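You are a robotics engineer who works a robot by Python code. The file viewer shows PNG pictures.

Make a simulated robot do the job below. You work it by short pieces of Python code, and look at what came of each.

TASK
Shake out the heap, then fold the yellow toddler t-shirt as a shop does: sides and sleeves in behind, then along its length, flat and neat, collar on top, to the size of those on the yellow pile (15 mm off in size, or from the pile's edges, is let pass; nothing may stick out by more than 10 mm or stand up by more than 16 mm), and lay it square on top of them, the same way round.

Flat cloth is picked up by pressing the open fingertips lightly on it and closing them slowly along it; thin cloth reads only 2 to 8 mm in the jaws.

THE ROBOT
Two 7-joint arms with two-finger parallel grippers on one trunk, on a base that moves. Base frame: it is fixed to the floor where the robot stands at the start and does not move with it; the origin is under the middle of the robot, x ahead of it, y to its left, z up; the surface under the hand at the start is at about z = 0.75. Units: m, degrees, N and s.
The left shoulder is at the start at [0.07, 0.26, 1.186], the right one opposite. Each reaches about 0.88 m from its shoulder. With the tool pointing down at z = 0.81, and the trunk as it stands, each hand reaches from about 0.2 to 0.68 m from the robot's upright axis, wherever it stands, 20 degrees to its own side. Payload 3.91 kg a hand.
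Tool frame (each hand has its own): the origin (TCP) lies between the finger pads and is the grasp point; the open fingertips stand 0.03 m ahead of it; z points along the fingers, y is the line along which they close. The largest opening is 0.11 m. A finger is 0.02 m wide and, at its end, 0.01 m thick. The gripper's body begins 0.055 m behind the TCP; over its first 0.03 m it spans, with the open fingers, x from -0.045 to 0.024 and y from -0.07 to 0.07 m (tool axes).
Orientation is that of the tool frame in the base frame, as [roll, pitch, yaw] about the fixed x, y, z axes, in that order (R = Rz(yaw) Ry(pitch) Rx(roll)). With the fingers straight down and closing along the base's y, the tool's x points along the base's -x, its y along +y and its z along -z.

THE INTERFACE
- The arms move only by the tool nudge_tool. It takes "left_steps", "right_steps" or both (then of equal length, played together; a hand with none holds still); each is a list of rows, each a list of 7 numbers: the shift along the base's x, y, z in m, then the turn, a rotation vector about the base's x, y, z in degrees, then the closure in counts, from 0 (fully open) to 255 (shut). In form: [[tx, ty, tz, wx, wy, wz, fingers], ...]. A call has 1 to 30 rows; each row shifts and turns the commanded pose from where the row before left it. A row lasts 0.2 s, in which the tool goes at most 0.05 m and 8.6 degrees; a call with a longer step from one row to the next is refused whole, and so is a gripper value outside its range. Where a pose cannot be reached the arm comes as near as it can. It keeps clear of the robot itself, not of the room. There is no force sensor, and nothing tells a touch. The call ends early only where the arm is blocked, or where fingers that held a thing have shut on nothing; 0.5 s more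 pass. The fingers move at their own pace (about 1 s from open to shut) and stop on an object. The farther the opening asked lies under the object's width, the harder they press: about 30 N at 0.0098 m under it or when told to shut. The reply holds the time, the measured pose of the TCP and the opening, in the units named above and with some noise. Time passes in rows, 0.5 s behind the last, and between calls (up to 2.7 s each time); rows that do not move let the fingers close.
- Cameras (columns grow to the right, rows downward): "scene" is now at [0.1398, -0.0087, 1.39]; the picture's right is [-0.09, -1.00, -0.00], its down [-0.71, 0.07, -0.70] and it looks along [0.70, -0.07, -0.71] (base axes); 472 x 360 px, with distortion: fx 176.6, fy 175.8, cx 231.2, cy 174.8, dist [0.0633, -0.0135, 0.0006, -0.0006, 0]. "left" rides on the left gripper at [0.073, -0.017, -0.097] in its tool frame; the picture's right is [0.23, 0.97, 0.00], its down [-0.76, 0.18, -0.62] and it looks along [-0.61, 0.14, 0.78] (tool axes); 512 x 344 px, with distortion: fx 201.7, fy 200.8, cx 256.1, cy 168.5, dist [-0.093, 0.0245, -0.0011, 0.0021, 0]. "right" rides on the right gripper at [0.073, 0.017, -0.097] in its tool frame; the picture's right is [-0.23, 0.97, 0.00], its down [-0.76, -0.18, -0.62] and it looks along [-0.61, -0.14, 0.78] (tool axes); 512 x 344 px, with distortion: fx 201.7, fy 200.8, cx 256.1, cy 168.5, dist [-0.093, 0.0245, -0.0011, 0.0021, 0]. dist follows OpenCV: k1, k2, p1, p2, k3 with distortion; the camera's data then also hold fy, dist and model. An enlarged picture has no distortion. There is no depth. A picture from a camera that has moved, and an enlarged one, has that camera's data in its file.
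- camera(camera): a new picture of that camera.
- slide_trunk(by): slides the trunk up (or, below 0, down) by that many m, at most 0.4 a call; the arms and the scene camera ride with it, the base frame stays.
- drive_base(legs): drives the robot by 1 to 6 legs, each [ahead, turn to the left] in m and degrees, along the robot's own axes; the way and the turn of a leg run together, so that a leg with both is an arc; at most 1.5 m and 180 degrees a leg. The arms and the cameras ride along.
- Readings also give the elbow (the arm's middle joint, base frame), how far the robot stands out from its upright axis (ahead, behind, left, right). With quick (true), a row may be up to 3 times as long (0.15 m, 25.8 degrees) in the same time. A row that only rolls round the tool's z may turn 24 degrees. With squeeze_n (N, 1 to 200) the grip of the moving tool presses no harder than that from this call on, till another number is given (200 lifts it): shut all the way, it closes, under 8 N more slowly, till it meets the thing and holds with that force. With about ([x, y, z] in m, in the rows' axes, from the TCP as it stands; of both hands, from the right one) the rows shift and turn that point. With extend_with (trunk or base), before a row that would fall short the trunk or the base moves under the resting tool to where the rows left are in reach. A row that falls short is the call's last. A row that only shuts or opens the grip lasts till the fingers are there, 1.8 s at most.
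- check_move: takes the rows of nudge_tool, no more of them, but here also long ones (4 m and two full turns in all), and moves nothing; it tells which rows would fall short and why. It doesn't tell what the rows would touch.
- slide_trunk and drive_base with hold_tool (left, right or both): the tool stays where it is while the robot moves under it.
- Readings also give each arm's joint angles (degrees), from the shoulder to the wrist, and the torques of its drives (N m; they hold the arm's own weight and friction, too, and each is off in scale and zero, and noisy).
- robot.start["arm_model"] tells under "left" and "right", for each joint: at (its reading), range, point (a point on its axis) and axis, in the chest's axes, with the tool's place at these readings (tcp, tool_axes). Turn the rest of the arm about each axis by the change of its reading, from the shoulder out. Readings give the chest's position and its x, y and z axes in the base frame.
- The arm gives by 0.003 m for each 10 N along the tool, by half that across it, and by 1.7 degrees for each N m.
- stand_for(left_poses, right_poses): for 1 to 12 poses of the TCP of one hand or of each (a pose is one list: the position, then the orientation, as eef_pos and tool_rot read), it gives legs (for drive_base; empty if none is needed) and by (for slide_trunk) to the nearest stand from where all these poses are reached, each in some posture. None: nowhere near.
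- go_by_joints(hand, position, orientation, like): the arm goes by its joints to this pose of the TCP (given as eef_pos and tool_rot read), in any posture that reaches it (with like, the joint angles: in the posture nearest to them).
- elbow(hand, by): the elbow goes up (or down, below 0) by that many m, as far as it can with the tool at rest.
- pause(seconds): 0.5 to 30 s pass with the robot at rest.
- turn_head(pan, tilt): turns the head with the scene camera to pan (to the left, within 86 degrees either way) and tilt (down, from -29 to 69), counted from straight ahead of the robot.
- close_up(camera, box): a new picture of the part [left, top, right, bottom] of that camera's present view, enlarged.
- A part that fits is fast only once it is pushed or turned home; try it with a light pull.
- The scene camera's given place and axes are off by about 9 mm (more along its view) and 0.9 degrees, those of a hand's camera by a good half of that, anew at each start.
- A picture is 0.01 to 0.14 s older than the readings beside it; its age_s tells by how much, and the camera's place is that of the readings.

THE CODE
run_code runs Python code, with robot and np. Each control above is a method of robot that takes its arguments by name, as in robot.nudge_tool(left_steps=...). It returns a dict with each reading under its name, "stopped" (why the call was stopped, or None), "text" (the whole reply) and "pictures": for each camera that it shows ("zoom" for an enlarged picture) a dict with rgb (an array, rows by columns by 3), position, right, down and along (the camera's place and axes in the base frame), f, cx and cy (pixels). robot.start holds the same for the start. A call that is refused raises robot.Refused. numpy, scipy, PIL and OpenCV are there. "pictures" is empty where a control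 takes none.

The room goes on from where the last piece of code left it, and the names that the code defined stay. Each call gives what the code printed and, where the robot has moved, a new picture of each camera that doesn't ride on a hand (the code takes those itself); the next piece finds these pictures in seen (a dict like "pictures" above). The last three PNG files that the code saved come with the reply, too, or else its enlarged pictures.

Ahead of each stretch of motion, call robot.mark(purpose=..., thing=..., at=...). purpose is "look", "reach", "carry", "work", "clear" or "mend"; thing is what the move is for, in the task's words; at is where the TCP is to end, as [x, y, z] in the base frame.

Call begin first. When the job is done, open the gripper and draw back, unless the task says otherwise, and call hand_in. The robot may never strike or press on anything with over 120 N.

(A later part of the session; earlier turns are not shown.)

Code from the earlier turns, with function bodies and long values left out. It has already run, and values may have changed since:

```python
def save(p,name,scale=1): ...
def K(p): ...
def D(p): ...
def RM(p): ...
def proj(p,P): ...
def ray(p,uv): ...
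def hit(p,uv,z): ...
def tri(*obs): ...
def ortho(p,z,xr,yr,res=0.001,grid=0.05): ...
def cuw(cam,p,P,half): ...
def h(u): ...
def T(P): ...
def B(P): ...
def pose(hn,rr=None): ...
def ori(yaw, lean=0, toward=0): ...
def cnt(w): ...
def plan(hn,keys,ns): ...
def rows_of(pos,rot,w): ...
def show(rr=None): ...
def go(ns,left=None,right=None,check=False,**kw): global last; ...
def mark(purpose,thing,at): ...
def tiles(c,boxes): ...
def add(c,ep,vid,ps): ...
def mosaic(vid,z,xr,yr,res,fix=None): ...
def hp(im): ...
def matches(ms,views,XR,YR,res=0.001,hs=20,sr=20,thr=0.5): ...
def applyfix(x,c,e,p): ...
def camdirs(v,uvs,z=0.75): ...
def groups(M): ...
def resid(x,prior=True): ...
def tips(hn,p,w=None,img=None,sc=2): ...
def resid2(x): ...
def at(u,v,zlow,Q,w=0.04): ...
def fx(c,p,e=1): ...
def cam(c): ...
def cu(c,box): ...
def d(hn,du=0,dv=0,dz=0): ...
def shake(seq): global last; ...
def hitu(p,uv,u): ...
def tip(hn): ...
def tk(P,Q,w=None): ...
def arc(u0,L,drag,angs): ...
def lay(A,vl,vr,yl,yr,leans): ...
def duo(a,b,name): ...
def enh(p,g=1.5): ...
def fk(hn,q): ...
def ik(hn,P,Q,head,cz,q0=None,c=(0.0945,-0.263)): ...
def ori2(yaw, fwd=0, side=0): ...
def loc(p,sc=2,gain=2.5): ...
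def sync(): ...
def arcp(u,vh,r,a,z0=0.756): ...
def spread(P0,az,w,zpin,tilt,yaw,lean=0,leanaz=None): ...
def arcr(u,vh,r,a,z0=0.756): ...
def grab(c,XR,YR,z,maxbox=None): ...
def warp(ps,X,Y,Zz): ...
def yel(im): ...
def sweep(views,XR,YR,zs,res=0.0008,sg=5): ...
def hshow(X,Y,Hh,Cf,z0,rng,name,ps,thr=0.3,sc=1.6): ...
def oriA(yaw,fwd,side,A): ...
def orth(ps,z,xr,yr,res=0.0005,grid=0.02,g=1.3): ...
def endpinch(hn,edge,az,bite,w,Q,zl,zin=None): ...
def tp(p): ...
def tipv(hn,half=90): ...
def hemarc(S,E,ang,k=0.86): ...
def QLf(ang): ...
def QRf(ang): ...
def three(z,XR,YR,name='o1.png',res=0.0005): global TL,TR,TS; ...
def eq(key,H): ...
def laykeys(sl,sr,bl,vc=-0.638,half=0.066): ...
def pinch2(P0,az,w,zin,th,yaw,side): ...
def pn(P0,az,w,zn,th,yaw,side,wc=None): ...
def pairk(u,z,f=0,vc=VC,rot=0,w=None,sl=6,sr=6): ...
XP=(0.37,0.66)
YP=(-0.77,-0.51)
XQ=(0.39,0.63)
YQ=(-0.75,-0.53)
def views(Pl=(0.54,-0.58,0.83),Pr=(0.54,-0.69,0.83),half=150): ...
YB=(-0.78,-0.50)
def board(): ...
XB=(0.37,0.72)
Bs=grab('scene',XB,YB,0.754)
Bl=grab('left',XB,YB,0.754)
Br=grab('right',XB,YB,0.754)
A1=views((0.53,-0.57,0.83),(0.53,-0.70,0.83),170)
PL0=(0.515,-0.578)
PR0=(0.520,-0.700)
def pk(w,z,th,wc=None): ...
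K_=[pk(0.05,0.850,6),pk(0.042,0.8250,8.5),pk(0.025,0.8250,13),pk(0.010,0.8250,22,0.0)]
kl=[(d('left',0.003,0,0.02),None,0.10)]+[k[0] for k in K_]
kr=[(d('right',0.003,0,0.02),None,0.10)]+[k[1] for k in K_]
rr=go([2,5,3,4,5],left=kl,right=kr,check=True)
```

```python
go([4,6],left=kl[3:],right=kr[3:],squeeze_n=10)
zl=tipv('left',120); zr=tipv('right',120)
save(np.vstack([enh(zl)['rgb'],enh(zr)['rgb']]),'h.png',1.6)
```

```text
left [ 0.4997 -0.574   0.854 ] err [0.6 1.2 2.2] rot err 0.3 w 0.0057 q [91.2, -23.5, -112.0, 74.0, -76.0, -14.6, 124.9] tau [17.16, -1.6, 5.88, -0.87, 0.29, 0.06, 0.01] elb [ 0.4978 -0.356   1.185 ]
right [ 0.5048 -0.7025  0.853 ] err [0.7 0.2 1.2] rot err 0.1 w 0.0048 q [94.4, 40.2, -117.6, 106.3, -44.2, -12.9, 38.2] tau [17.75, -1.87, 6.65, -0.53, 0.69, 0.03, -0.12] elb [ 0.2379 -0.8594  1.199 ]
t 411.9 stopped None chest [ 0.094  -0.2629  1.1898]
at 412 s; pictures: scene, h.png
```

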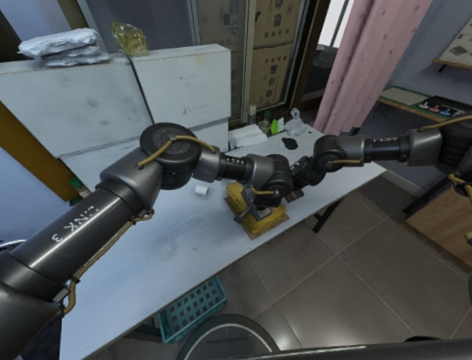

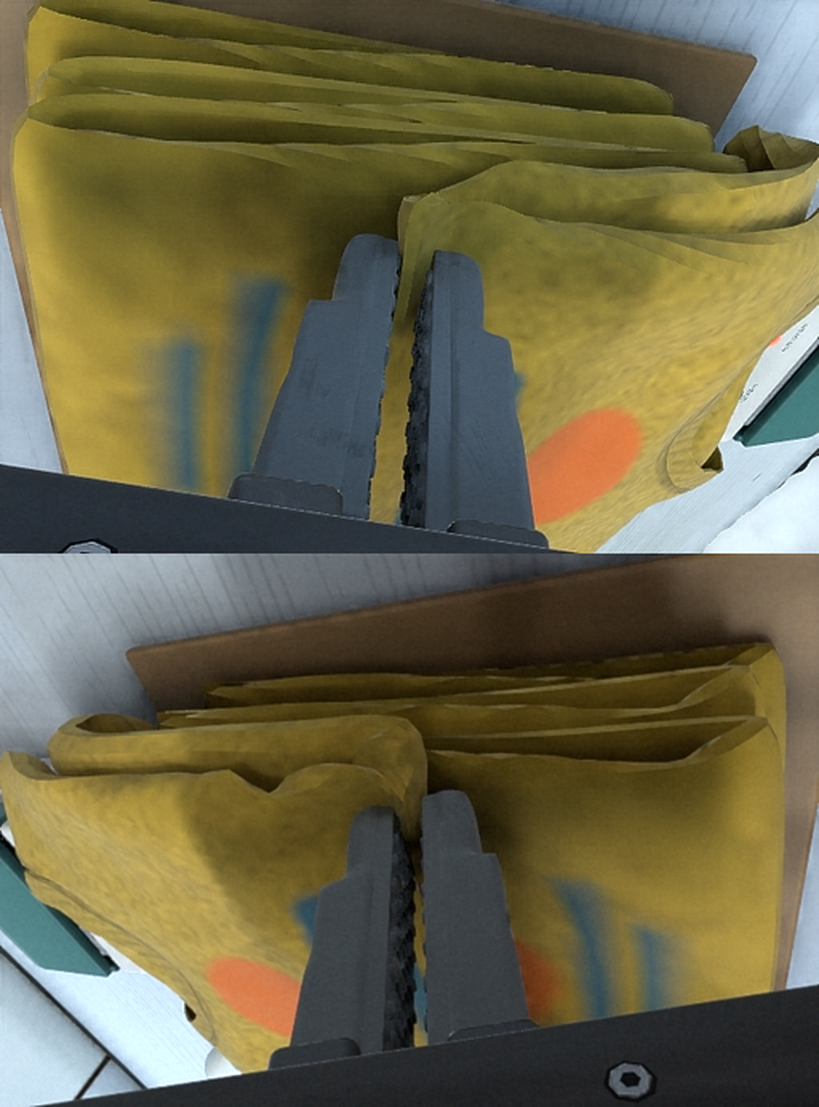

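```python
def pk2(ul,ur,z,th,w=0.006,wc=None,vl=-0.578,vr=-0.700):
    a=pinch2((ul,vl),0,w,z,th,-90,-6)[0]; b=pinch2((ur,vr),0,w,z,th,90,6)[0]
    return (a[0],a[1],wc),(b[0],b[1],wc)
K_=[pk2(0.508,0.513,0.836,18),pk2(0.485,0.488,0.838,13),pk2(0.472,0.474,0.832,10)]
kl=[k[0] for k in K_]; kr=[k[1] for k in K_]
rr=go([3,6,4],left=kl,right=kr,check=True)
if 'every row' in rr['text']:
    mark('mend','yellow t-shirt (draw it back onto the pile)',kl[-1][0])
    go([3,6,4],left=kl,right=kr)
    Bs=grab('scene',XB,YB,0.754); Bl=grab('left',XB,YB,0.754); Br=grab('right',XB,YB,0.754)
    save(np.hstack([orth(v,0.754,XB,YB,res=0.0006) for v in (Bl,Bs,Br)]),'o1.png')
    save(np.hstack([orth(v,0.828,XB,YB,res=0.0006) for v in (Bl,Bs,Br)]),'o2.png')
    A1=views((0.53,-0.57,0.83),(0.53,-0.70,0.83),170)
    save(np.vstack([enh(A1[i])['rgb'] for i in(0,1)]),'h.png',1.8)
```

```text
left max step 0.006 1.5
right max step 0.006 1.5
every row is in reach
left [ 0.465  -0.5741  0.863 ] err [1.2 0.9 1.1] rot err 0.2 w 0.0053 q [90.6, -20.2, -105.4, 76.5, -75.1, -7.4, 122.3] tau [18.66, -0.4, 7.22, 0.7, 0.24, 0.12, -0.09] elb [ 0.5138 -0.342   1.185 ]
right [ 0.4666 -0.703   0.8626] err [0.8 0.  0.7] rot err 0.2 w 0.0039 q [98.9, 38.3, -119.5, 107.2, -53.8, -2.7, 43.0] tau [17.53, -3.15, 6.44, -0.84, 0.22, 0.13, -0.09] elb [ 0.2468 -0.8525  1.223 ]
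t 415.1 stopped None chest [ 0.0948 -0.2634  1.1891]
at 417 s; pictures: scene, o1.png, o2.png, h.png
```

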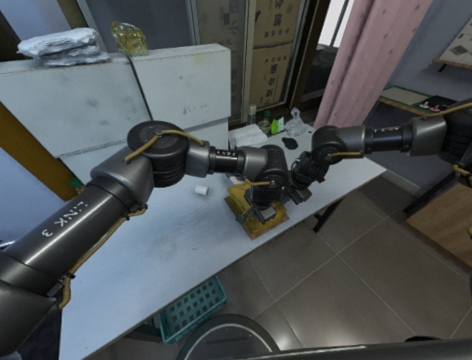

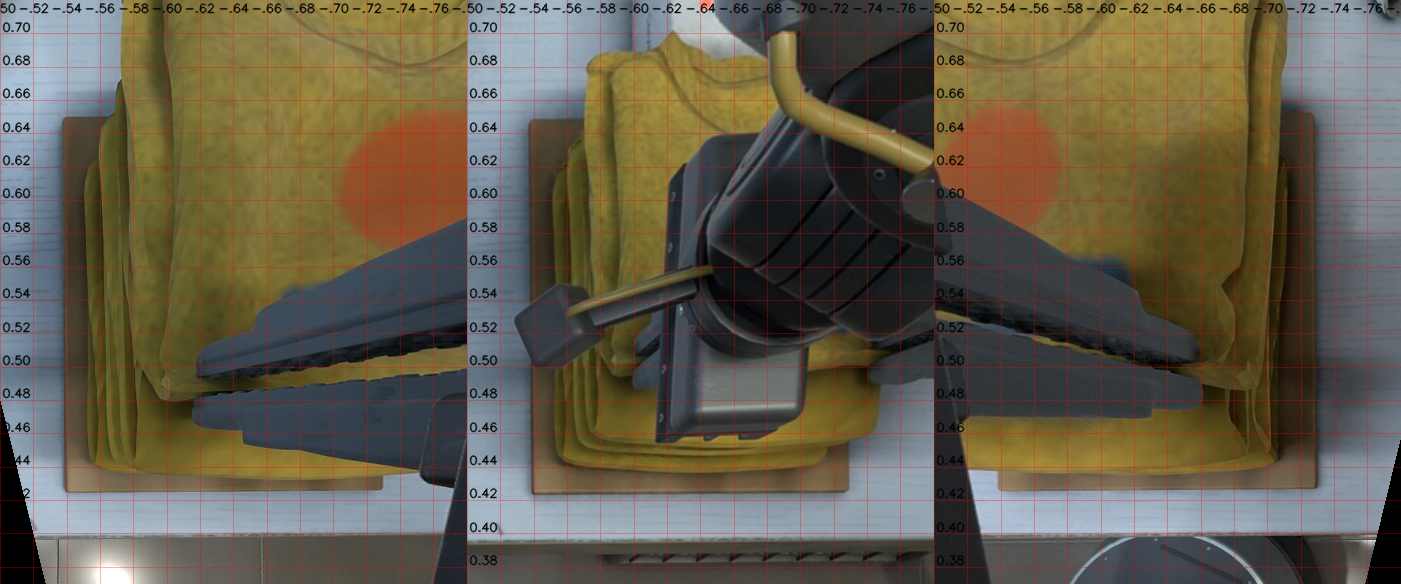

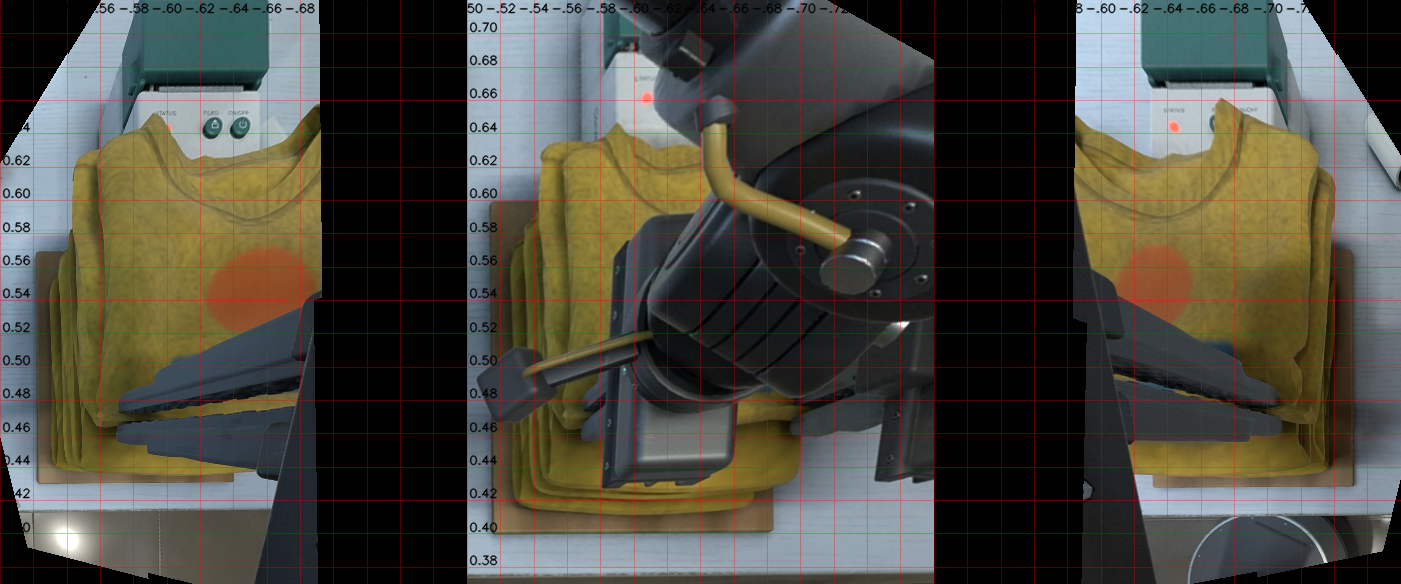

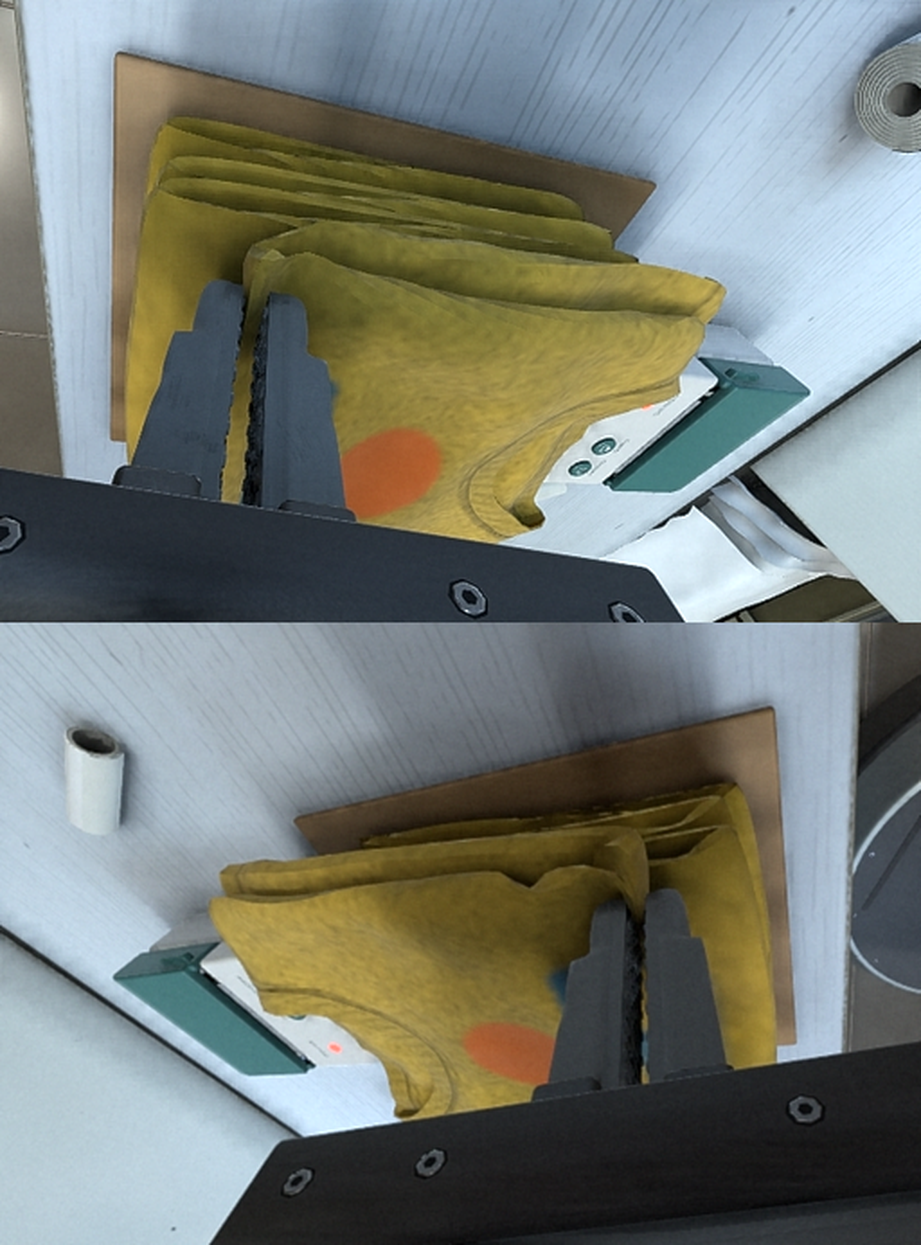

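```python
K_=[pk2(0.472,0.474,0.8232,10),pk2(0.460,0.462,0.8232,9)]
kl=[k[0] for k in K_]; kr=[k[1] for k in K_]
Kx=pk2(0.434,0.434,0.83,6)
rr=go([2,5,5],left=kl+[Kx[0]],right=kr+[Kx[1]],check=True)
def boardpic(z2=0.828):
    global Bs,Bl,Br
    Bs=grab('scene',XB,YB,0.754); Bl=grab('left',XB,YB,0.754); Br=grab('right',XB,YB,0.754)
    save(np.hstack([orth(v,0.754,XB,YB,res=0.0006) for v in (Bl,Bs,Br)]),'o1.png')
    save(np.hstack([orth(v,z2,XB,YB,res=0.0006) for v in (Bl,Bs,Br)]),'o2.png')
if 'every row' in rr['text']:
    mark('mend','yellow pile (draw it back to its place)',d('left',-0.022,0,-0.008))
    go([2,5],left=kl,right=kr)
    boardpic()
```

```text
left max step 0.006 0.7
right max step 0.007 0.7
every row is in reach
left [ 0.4523 -0.5742  0.8547] err [-0.   0.8  1.5] rot err 0.4 w 0.0048 q [89.4, -20.8, -105.5, 77.0, -74.9, -8.2, 123.0] tau [17.32, -2.13, 7.45, 0.25, 0.28, 0.22, -0.01] elb [ 0.5114 -0.3447  1.177 ]
right [ 0.4548 -0.7031  0.8544] err [ 0.5 -0.   1.2] rot err 0.2 w 0.0041 q [98.0, 39.2, -119.8, 108.4, -53.9, -3.5, 43.0] tau [17.18, -2.15, 5.76, -0.46, -0.08, 0.16, -0.07] elb [ 0.2423 -0.856   1.217 ]
t 419.0 stopped None chest [ 0.0945 -0.2633  1.1891]
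at 419 s; pictures: scene, o1.png, o2.png
```

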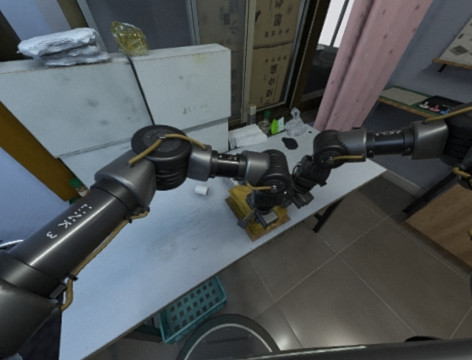

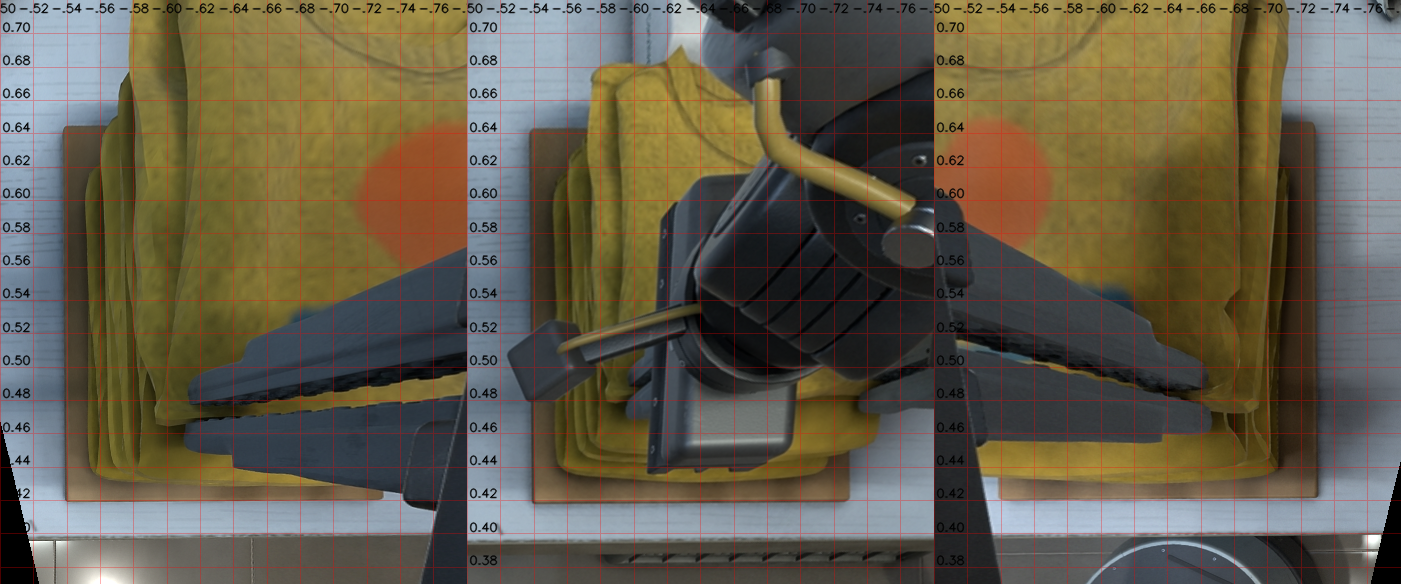

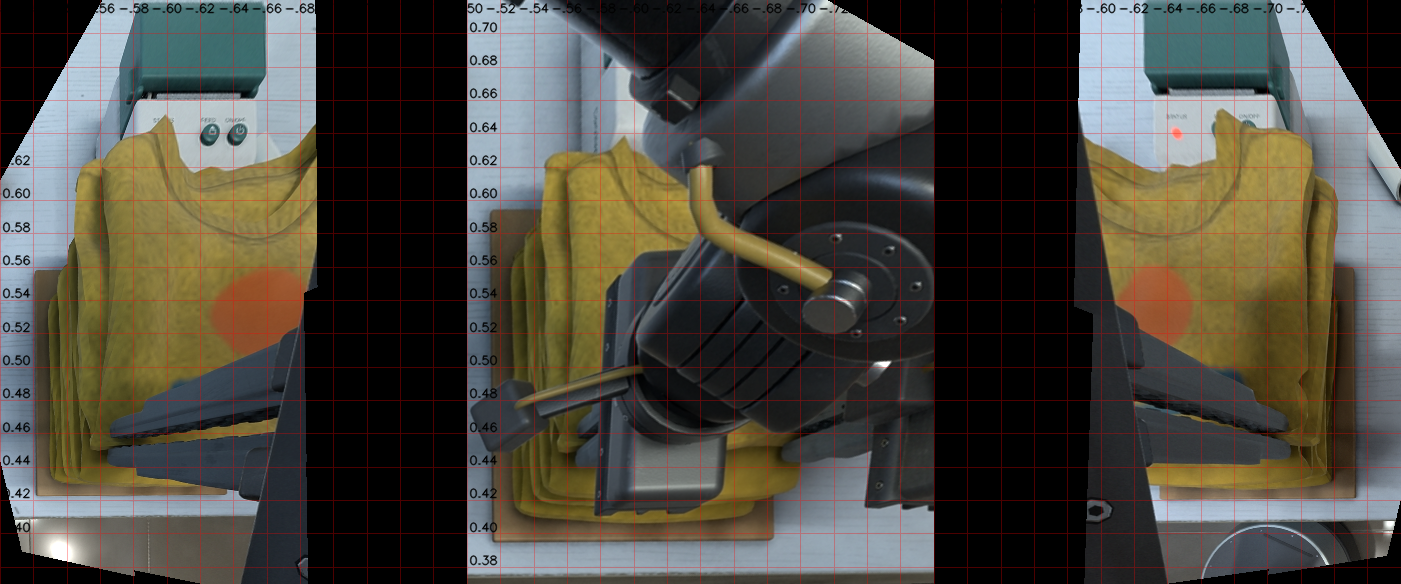

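```python
K_=[pk2(0.443,0.445,0.8228,7)]
go([7],left=[K_[0][0]],right=[K_[0][1]])
boardpic()
```

```text
left [ 0.4375 -0.5741  0.8551] err [1.1 0.8 2. ] rot err 0.1 w 0.0048 q [88.8, -20.9, -104.2, 77.8, -75.1, -7.4, 123.8] tau [17.71, -1.07, 6.63, 0.55, 0.31, 0.16, 0.13] elb [ 0.5103 -0.3456  1.174 ]
right [ 0.4392 -0.7031  0.8544] err [ 0.8 -0.1  1.3] rot err 0.4 w 0.0041 q [98.5, 39.9, -120.1, 110.2, -55.6, -3.0, 43.6] tau [16.5, -2.59, 5.58, -0.22, 0.04, 0.29, -0.08] elb [ 0.2381 -0.8574  1.219 ]
t 421.1 stopped None chest [ 0.0945 -0.2633  1.1891]
at 421 s; pictures: scene, o1.png, o2.png
```

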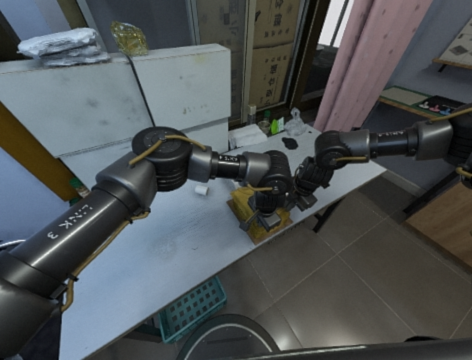

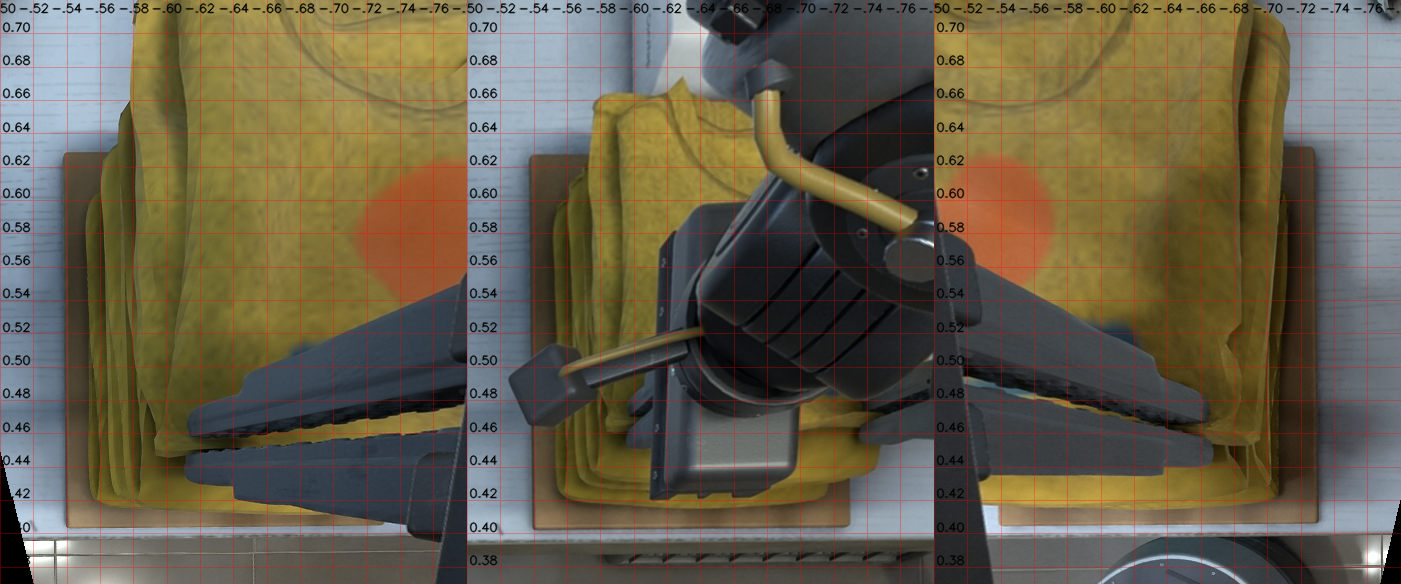

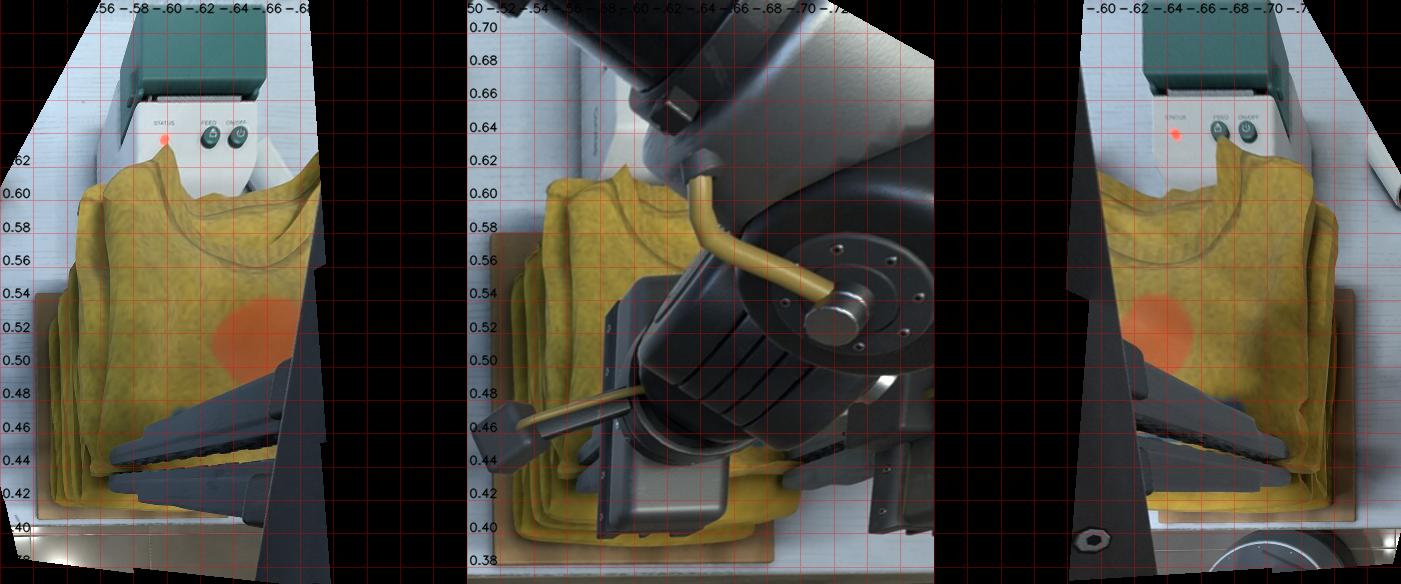

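```python
K_=[pk2(0.441,0.443,0.831,7),pk2(0.429,0.429,0.831,6),pk2(0.429,0.429,0.827,5),pk2(0.429,0.429,0.827,3,0.03,0.03),pk2(0.424,0.424,0.842,2,0.03,0.03)]
kl=[k[0] for k in K_]; kr=[k[1] for k in K_]
QL=ori2(-90,0,-9); QR=ori2(90,0,9)
kl.append((at(0.47,-0.565,0.90,QL,0.03),QL,0.03)); kr.append((at(0.47,-0.712,0.90,QR,0.03),QR,0.03))
ns=[2,4,1,5,2,4]
rr=go(ns,left=kl,right=kr,check=True)
if 'every row' in rr['text']:
    mark('mend','yellow t-shirt (line its fold up with the pile)',kl[2][0])
    go(ns[:3],left=kl[:3],right=kr[:3])
    mark('clear','fold of the yellow t-shirt',kl[-1][0])
    go(ns[3:],left=kl[3:],right=kr[3:],squeeze_n=200)
    three(0.830,XP,YP,'o1.png')
    A1=views((0.51,-0.60,0.83),(0.51,-0.67,0.83),130)
    save(np.vstack([enh(A1[i])['rgb'] for i in(0,1)]),'h.png',1.8)
    X,Y,Hh,Cf=sweep([TS,TL,TR],XQ,YQ,np.arange(0.805,0.865,0.001))
    hshow(X,Y,Hh,Cf,0.815,0.045,'hm.png',TL,sc=2.2)
```

```text
left max step 0.027 1.1
right max step 0.027 1.1
every row is in reach
left [ 0.424  -0.5747  0.8583] err [0.6 0.2 0.8] rot err 0.3 w 0.0046 q [91.2, -21.9, -106.7, 79.4, -71.7, -3.4, 126.6] tau [18.13, -0.03, 6.5, -0.12, 0.21, -0.27, 0.14] elb [ 0.5058 -0.349   1.188 ]
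right [ 0.4244 -0.7034  0.8583] err [ 1.  -0.3  0.8] rot err 0.3 w 0.0039 q [99.8, 40.3, -121.3, 111.9, -56.4, -1.2, 44.8] tau [16.7, -3.03, 6.28, -0.93, 0.13, 0.12, -0.17] elb [ 0.2349 -0.859   1.226 ]
t 422.9 stopped None chest [ 0.0949 -0.2636  1.1901]
left [ 0.4708 -0.5598  0.9317] err [0.8 0.5 0.5] rot err 0.2 w 0.0306 q [99.8, -11.7, -102.6, 86.0, -68.4, 5.5, 123.2] tau [19.71, 0.29, 7.68, -1.37, 0.32, -0.12, 0.15] elb [ 0.5494 -0.3013  1.2441]
right [ 0.4716 -0.7166  0.9319] err [1.6 0.1 0.7] rot err 0.3 w 0.0299 q [106.8, 35.1, -118.3, 99.2, -64.0, 17.4, 39.5] tau [19.01, -3.4, 6.66, -2.04, 0.19, 0.16, -0.05] elb [ 0.2569 -0.8377  1.269 ]
t 425.6 stopped None chest [ 0.0946 -0.2635  1.189 ]
at 426 s; pictures: scene, o1.png, h.png, hm.png
```

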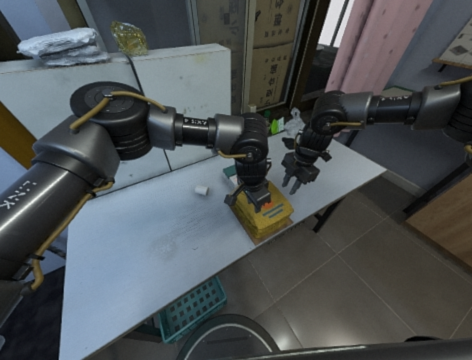

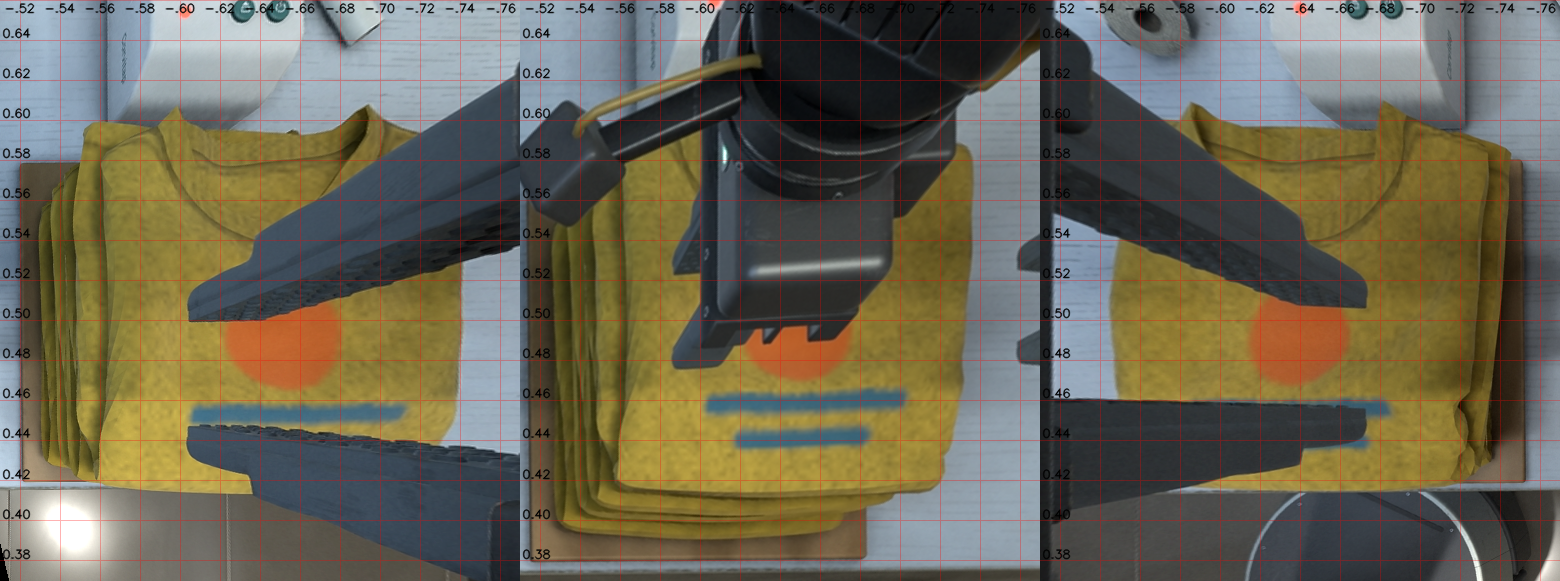

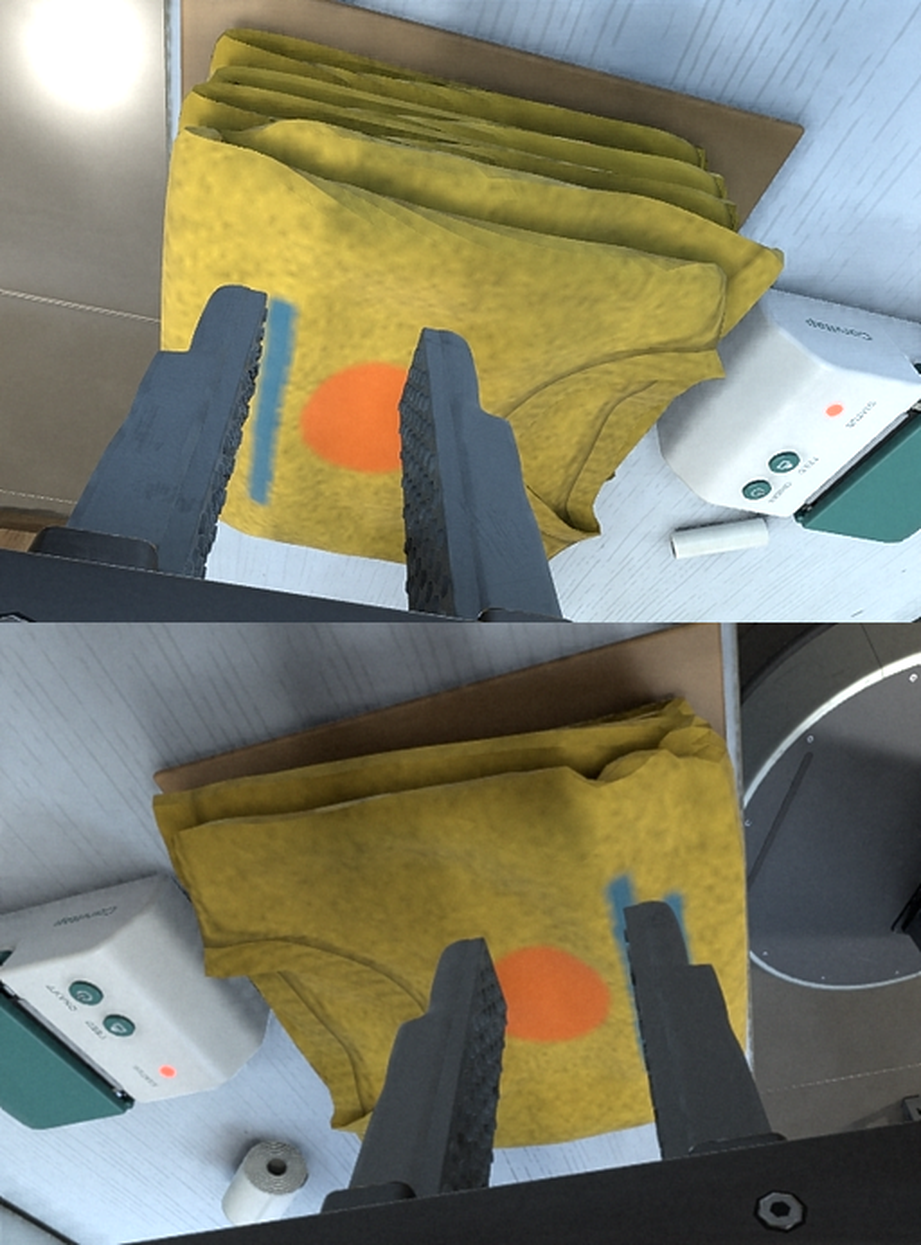

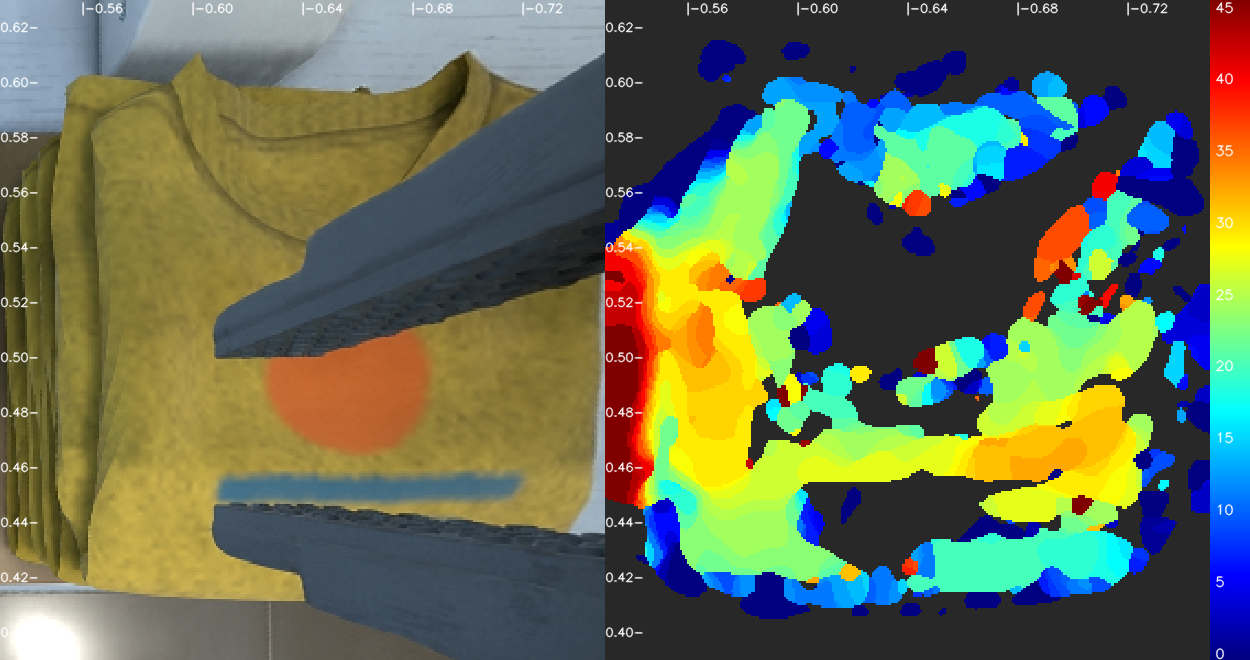

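```python
QL=ori2(-90,-3,-10); QR=ori2(90,-3,8)
kl=[(at(0.575,-0.555,0.905,QL,0.05),QL,0.05)]; kr=[(at(0.575,-0.73,0.905,QR,0.05),QR,0.05)]
rr=go([6],left=kl,right=kr,check=True)
if 'every row' in rr['text']:
    mark('reach','collar end of the yellow t-shirt',kl[0][0])
    go([6],left=kl,right=kr)
    three(0.830,XP,YP,'o1.png')
    A1=views((0.53,-0.60,0.83),(0.53,-0.67,0.83),130)
    save(np.vstack([enh(A1[i])['rgb'] for i in(0,1)]),'h.png',1.8)
    save(enh(A1[2]),'s.png',2)
```

```text
left max step 0.023 0.6
right max step 0.024 0.6
every row is in reach
left [ 0.5777 -0.5489  0.9387] err [1.1 0.9 0.8] rot err 0.2 w 0.0506 q [99.6, -5.4, -106.0, 71.5, -66.1, 15.1, 103.9] tau [23.53, 0.81, 7.2, -1.47, 0.44, -0.1, 0.0] elb [ 0.576  -0.2675  1.243 ]
right [ 0.5773 -0.734   0.938 ] err [0.8 0.1 0.2] rot err 0.1 w 0.0499 q [104.2, 15.8, -126.0, 62.6, -66.6, 35.1, 23.5] tau [23.45, -1.84, 4.63, -4.07, -0.06, 0.23, -0.07] elb [ 0.35   -0.7511  1.262 ]
t 427.4 stopped None chest [ 0.0946 -0.2634  1.1889]
at 427 s; pictures: scene, o1.png, h.png, s.png
```

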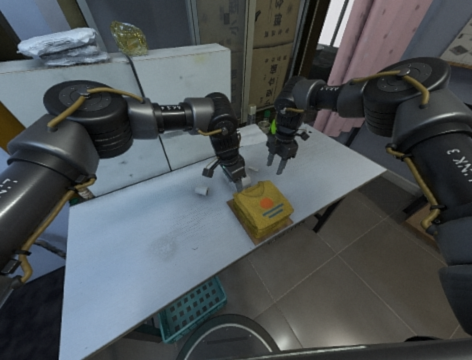

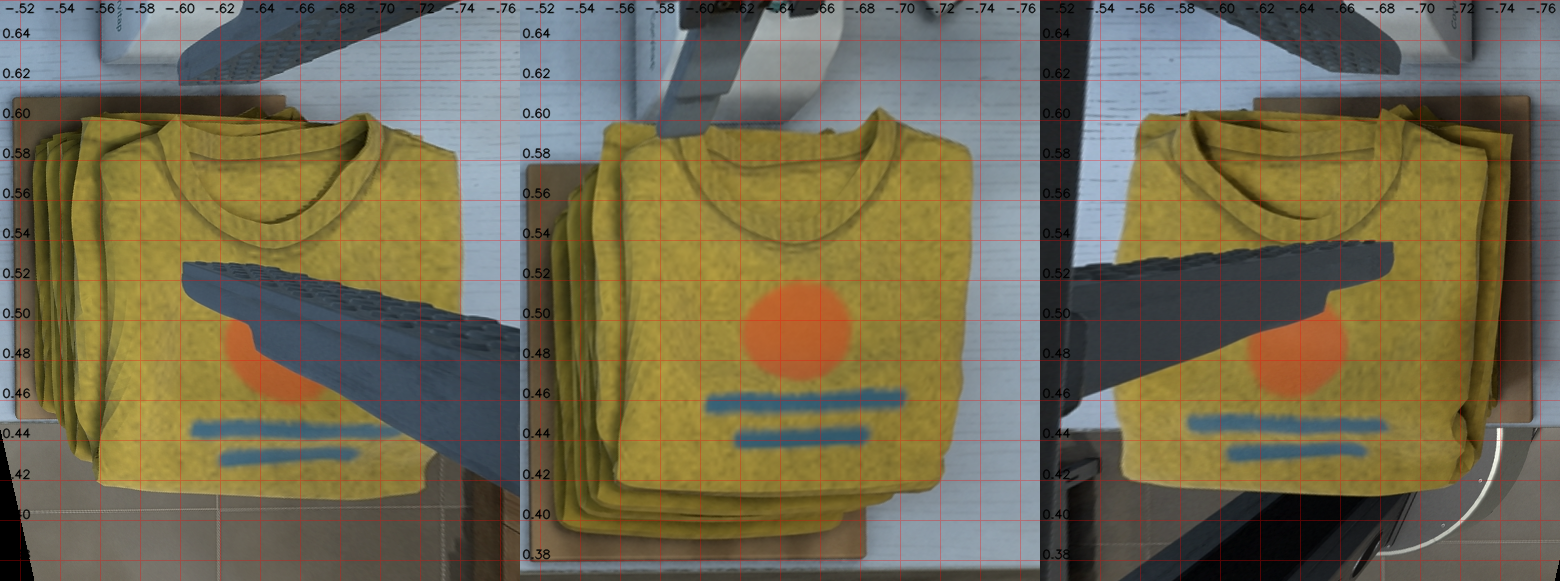

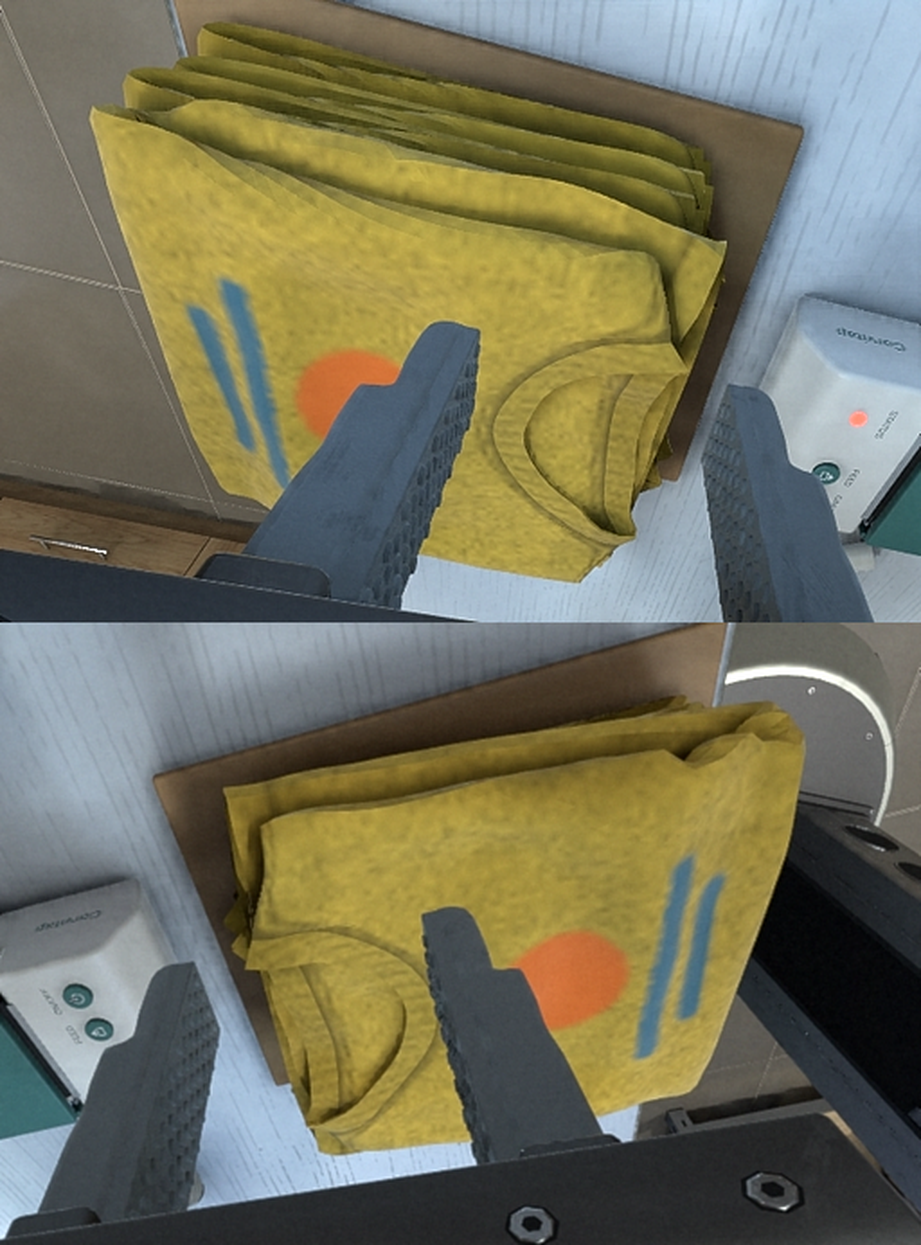

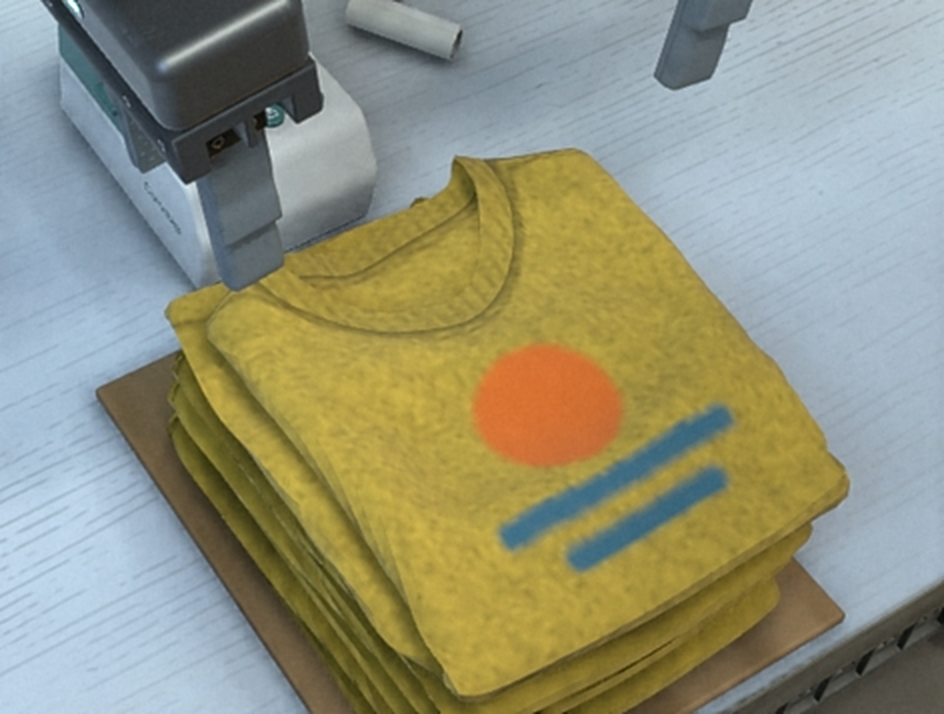

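```python
pl=cam('left'); pr=cam('right')
z1=cuw('left',pl,[0.595,-0.575,0.825],45); z2=cuw('right',pr,[0.59,-0.715,0.825],45)
z3=cuw('left',pl,[0.595,-0.66,0.825],45); z4=cuw('right',pr,[0.595,-0.63,0.825],45)
save(np.vstack([np.hstack([enh(z1)['rgb'],enh(z2)['rgb']]),np.hstack([enh(z3)['rgb'],enh(z4)['rgb']])]),'h.png',1.5)
XQ=(0.39,0.63);YQ=(-0.76,-0.53)
V=[grab(c,XQ,YQ,0.83) for c in('scene','left','right')]
X,Y,Hh,Cf=sweep(V,XQ,YQ,np.arange(0.805,0.865,0.001))
hshow(X,Y,Hh,Cf,0.815,0.045,'hm.png',V[0],sc=2.2)
print(pl['position'],pr['position'])
```

```text
[ 0.5734 -0.4638  1.0206] [ 0.5656 -0.8244  1.0313]
at 427 s; pictures: h.png, hm.png
```

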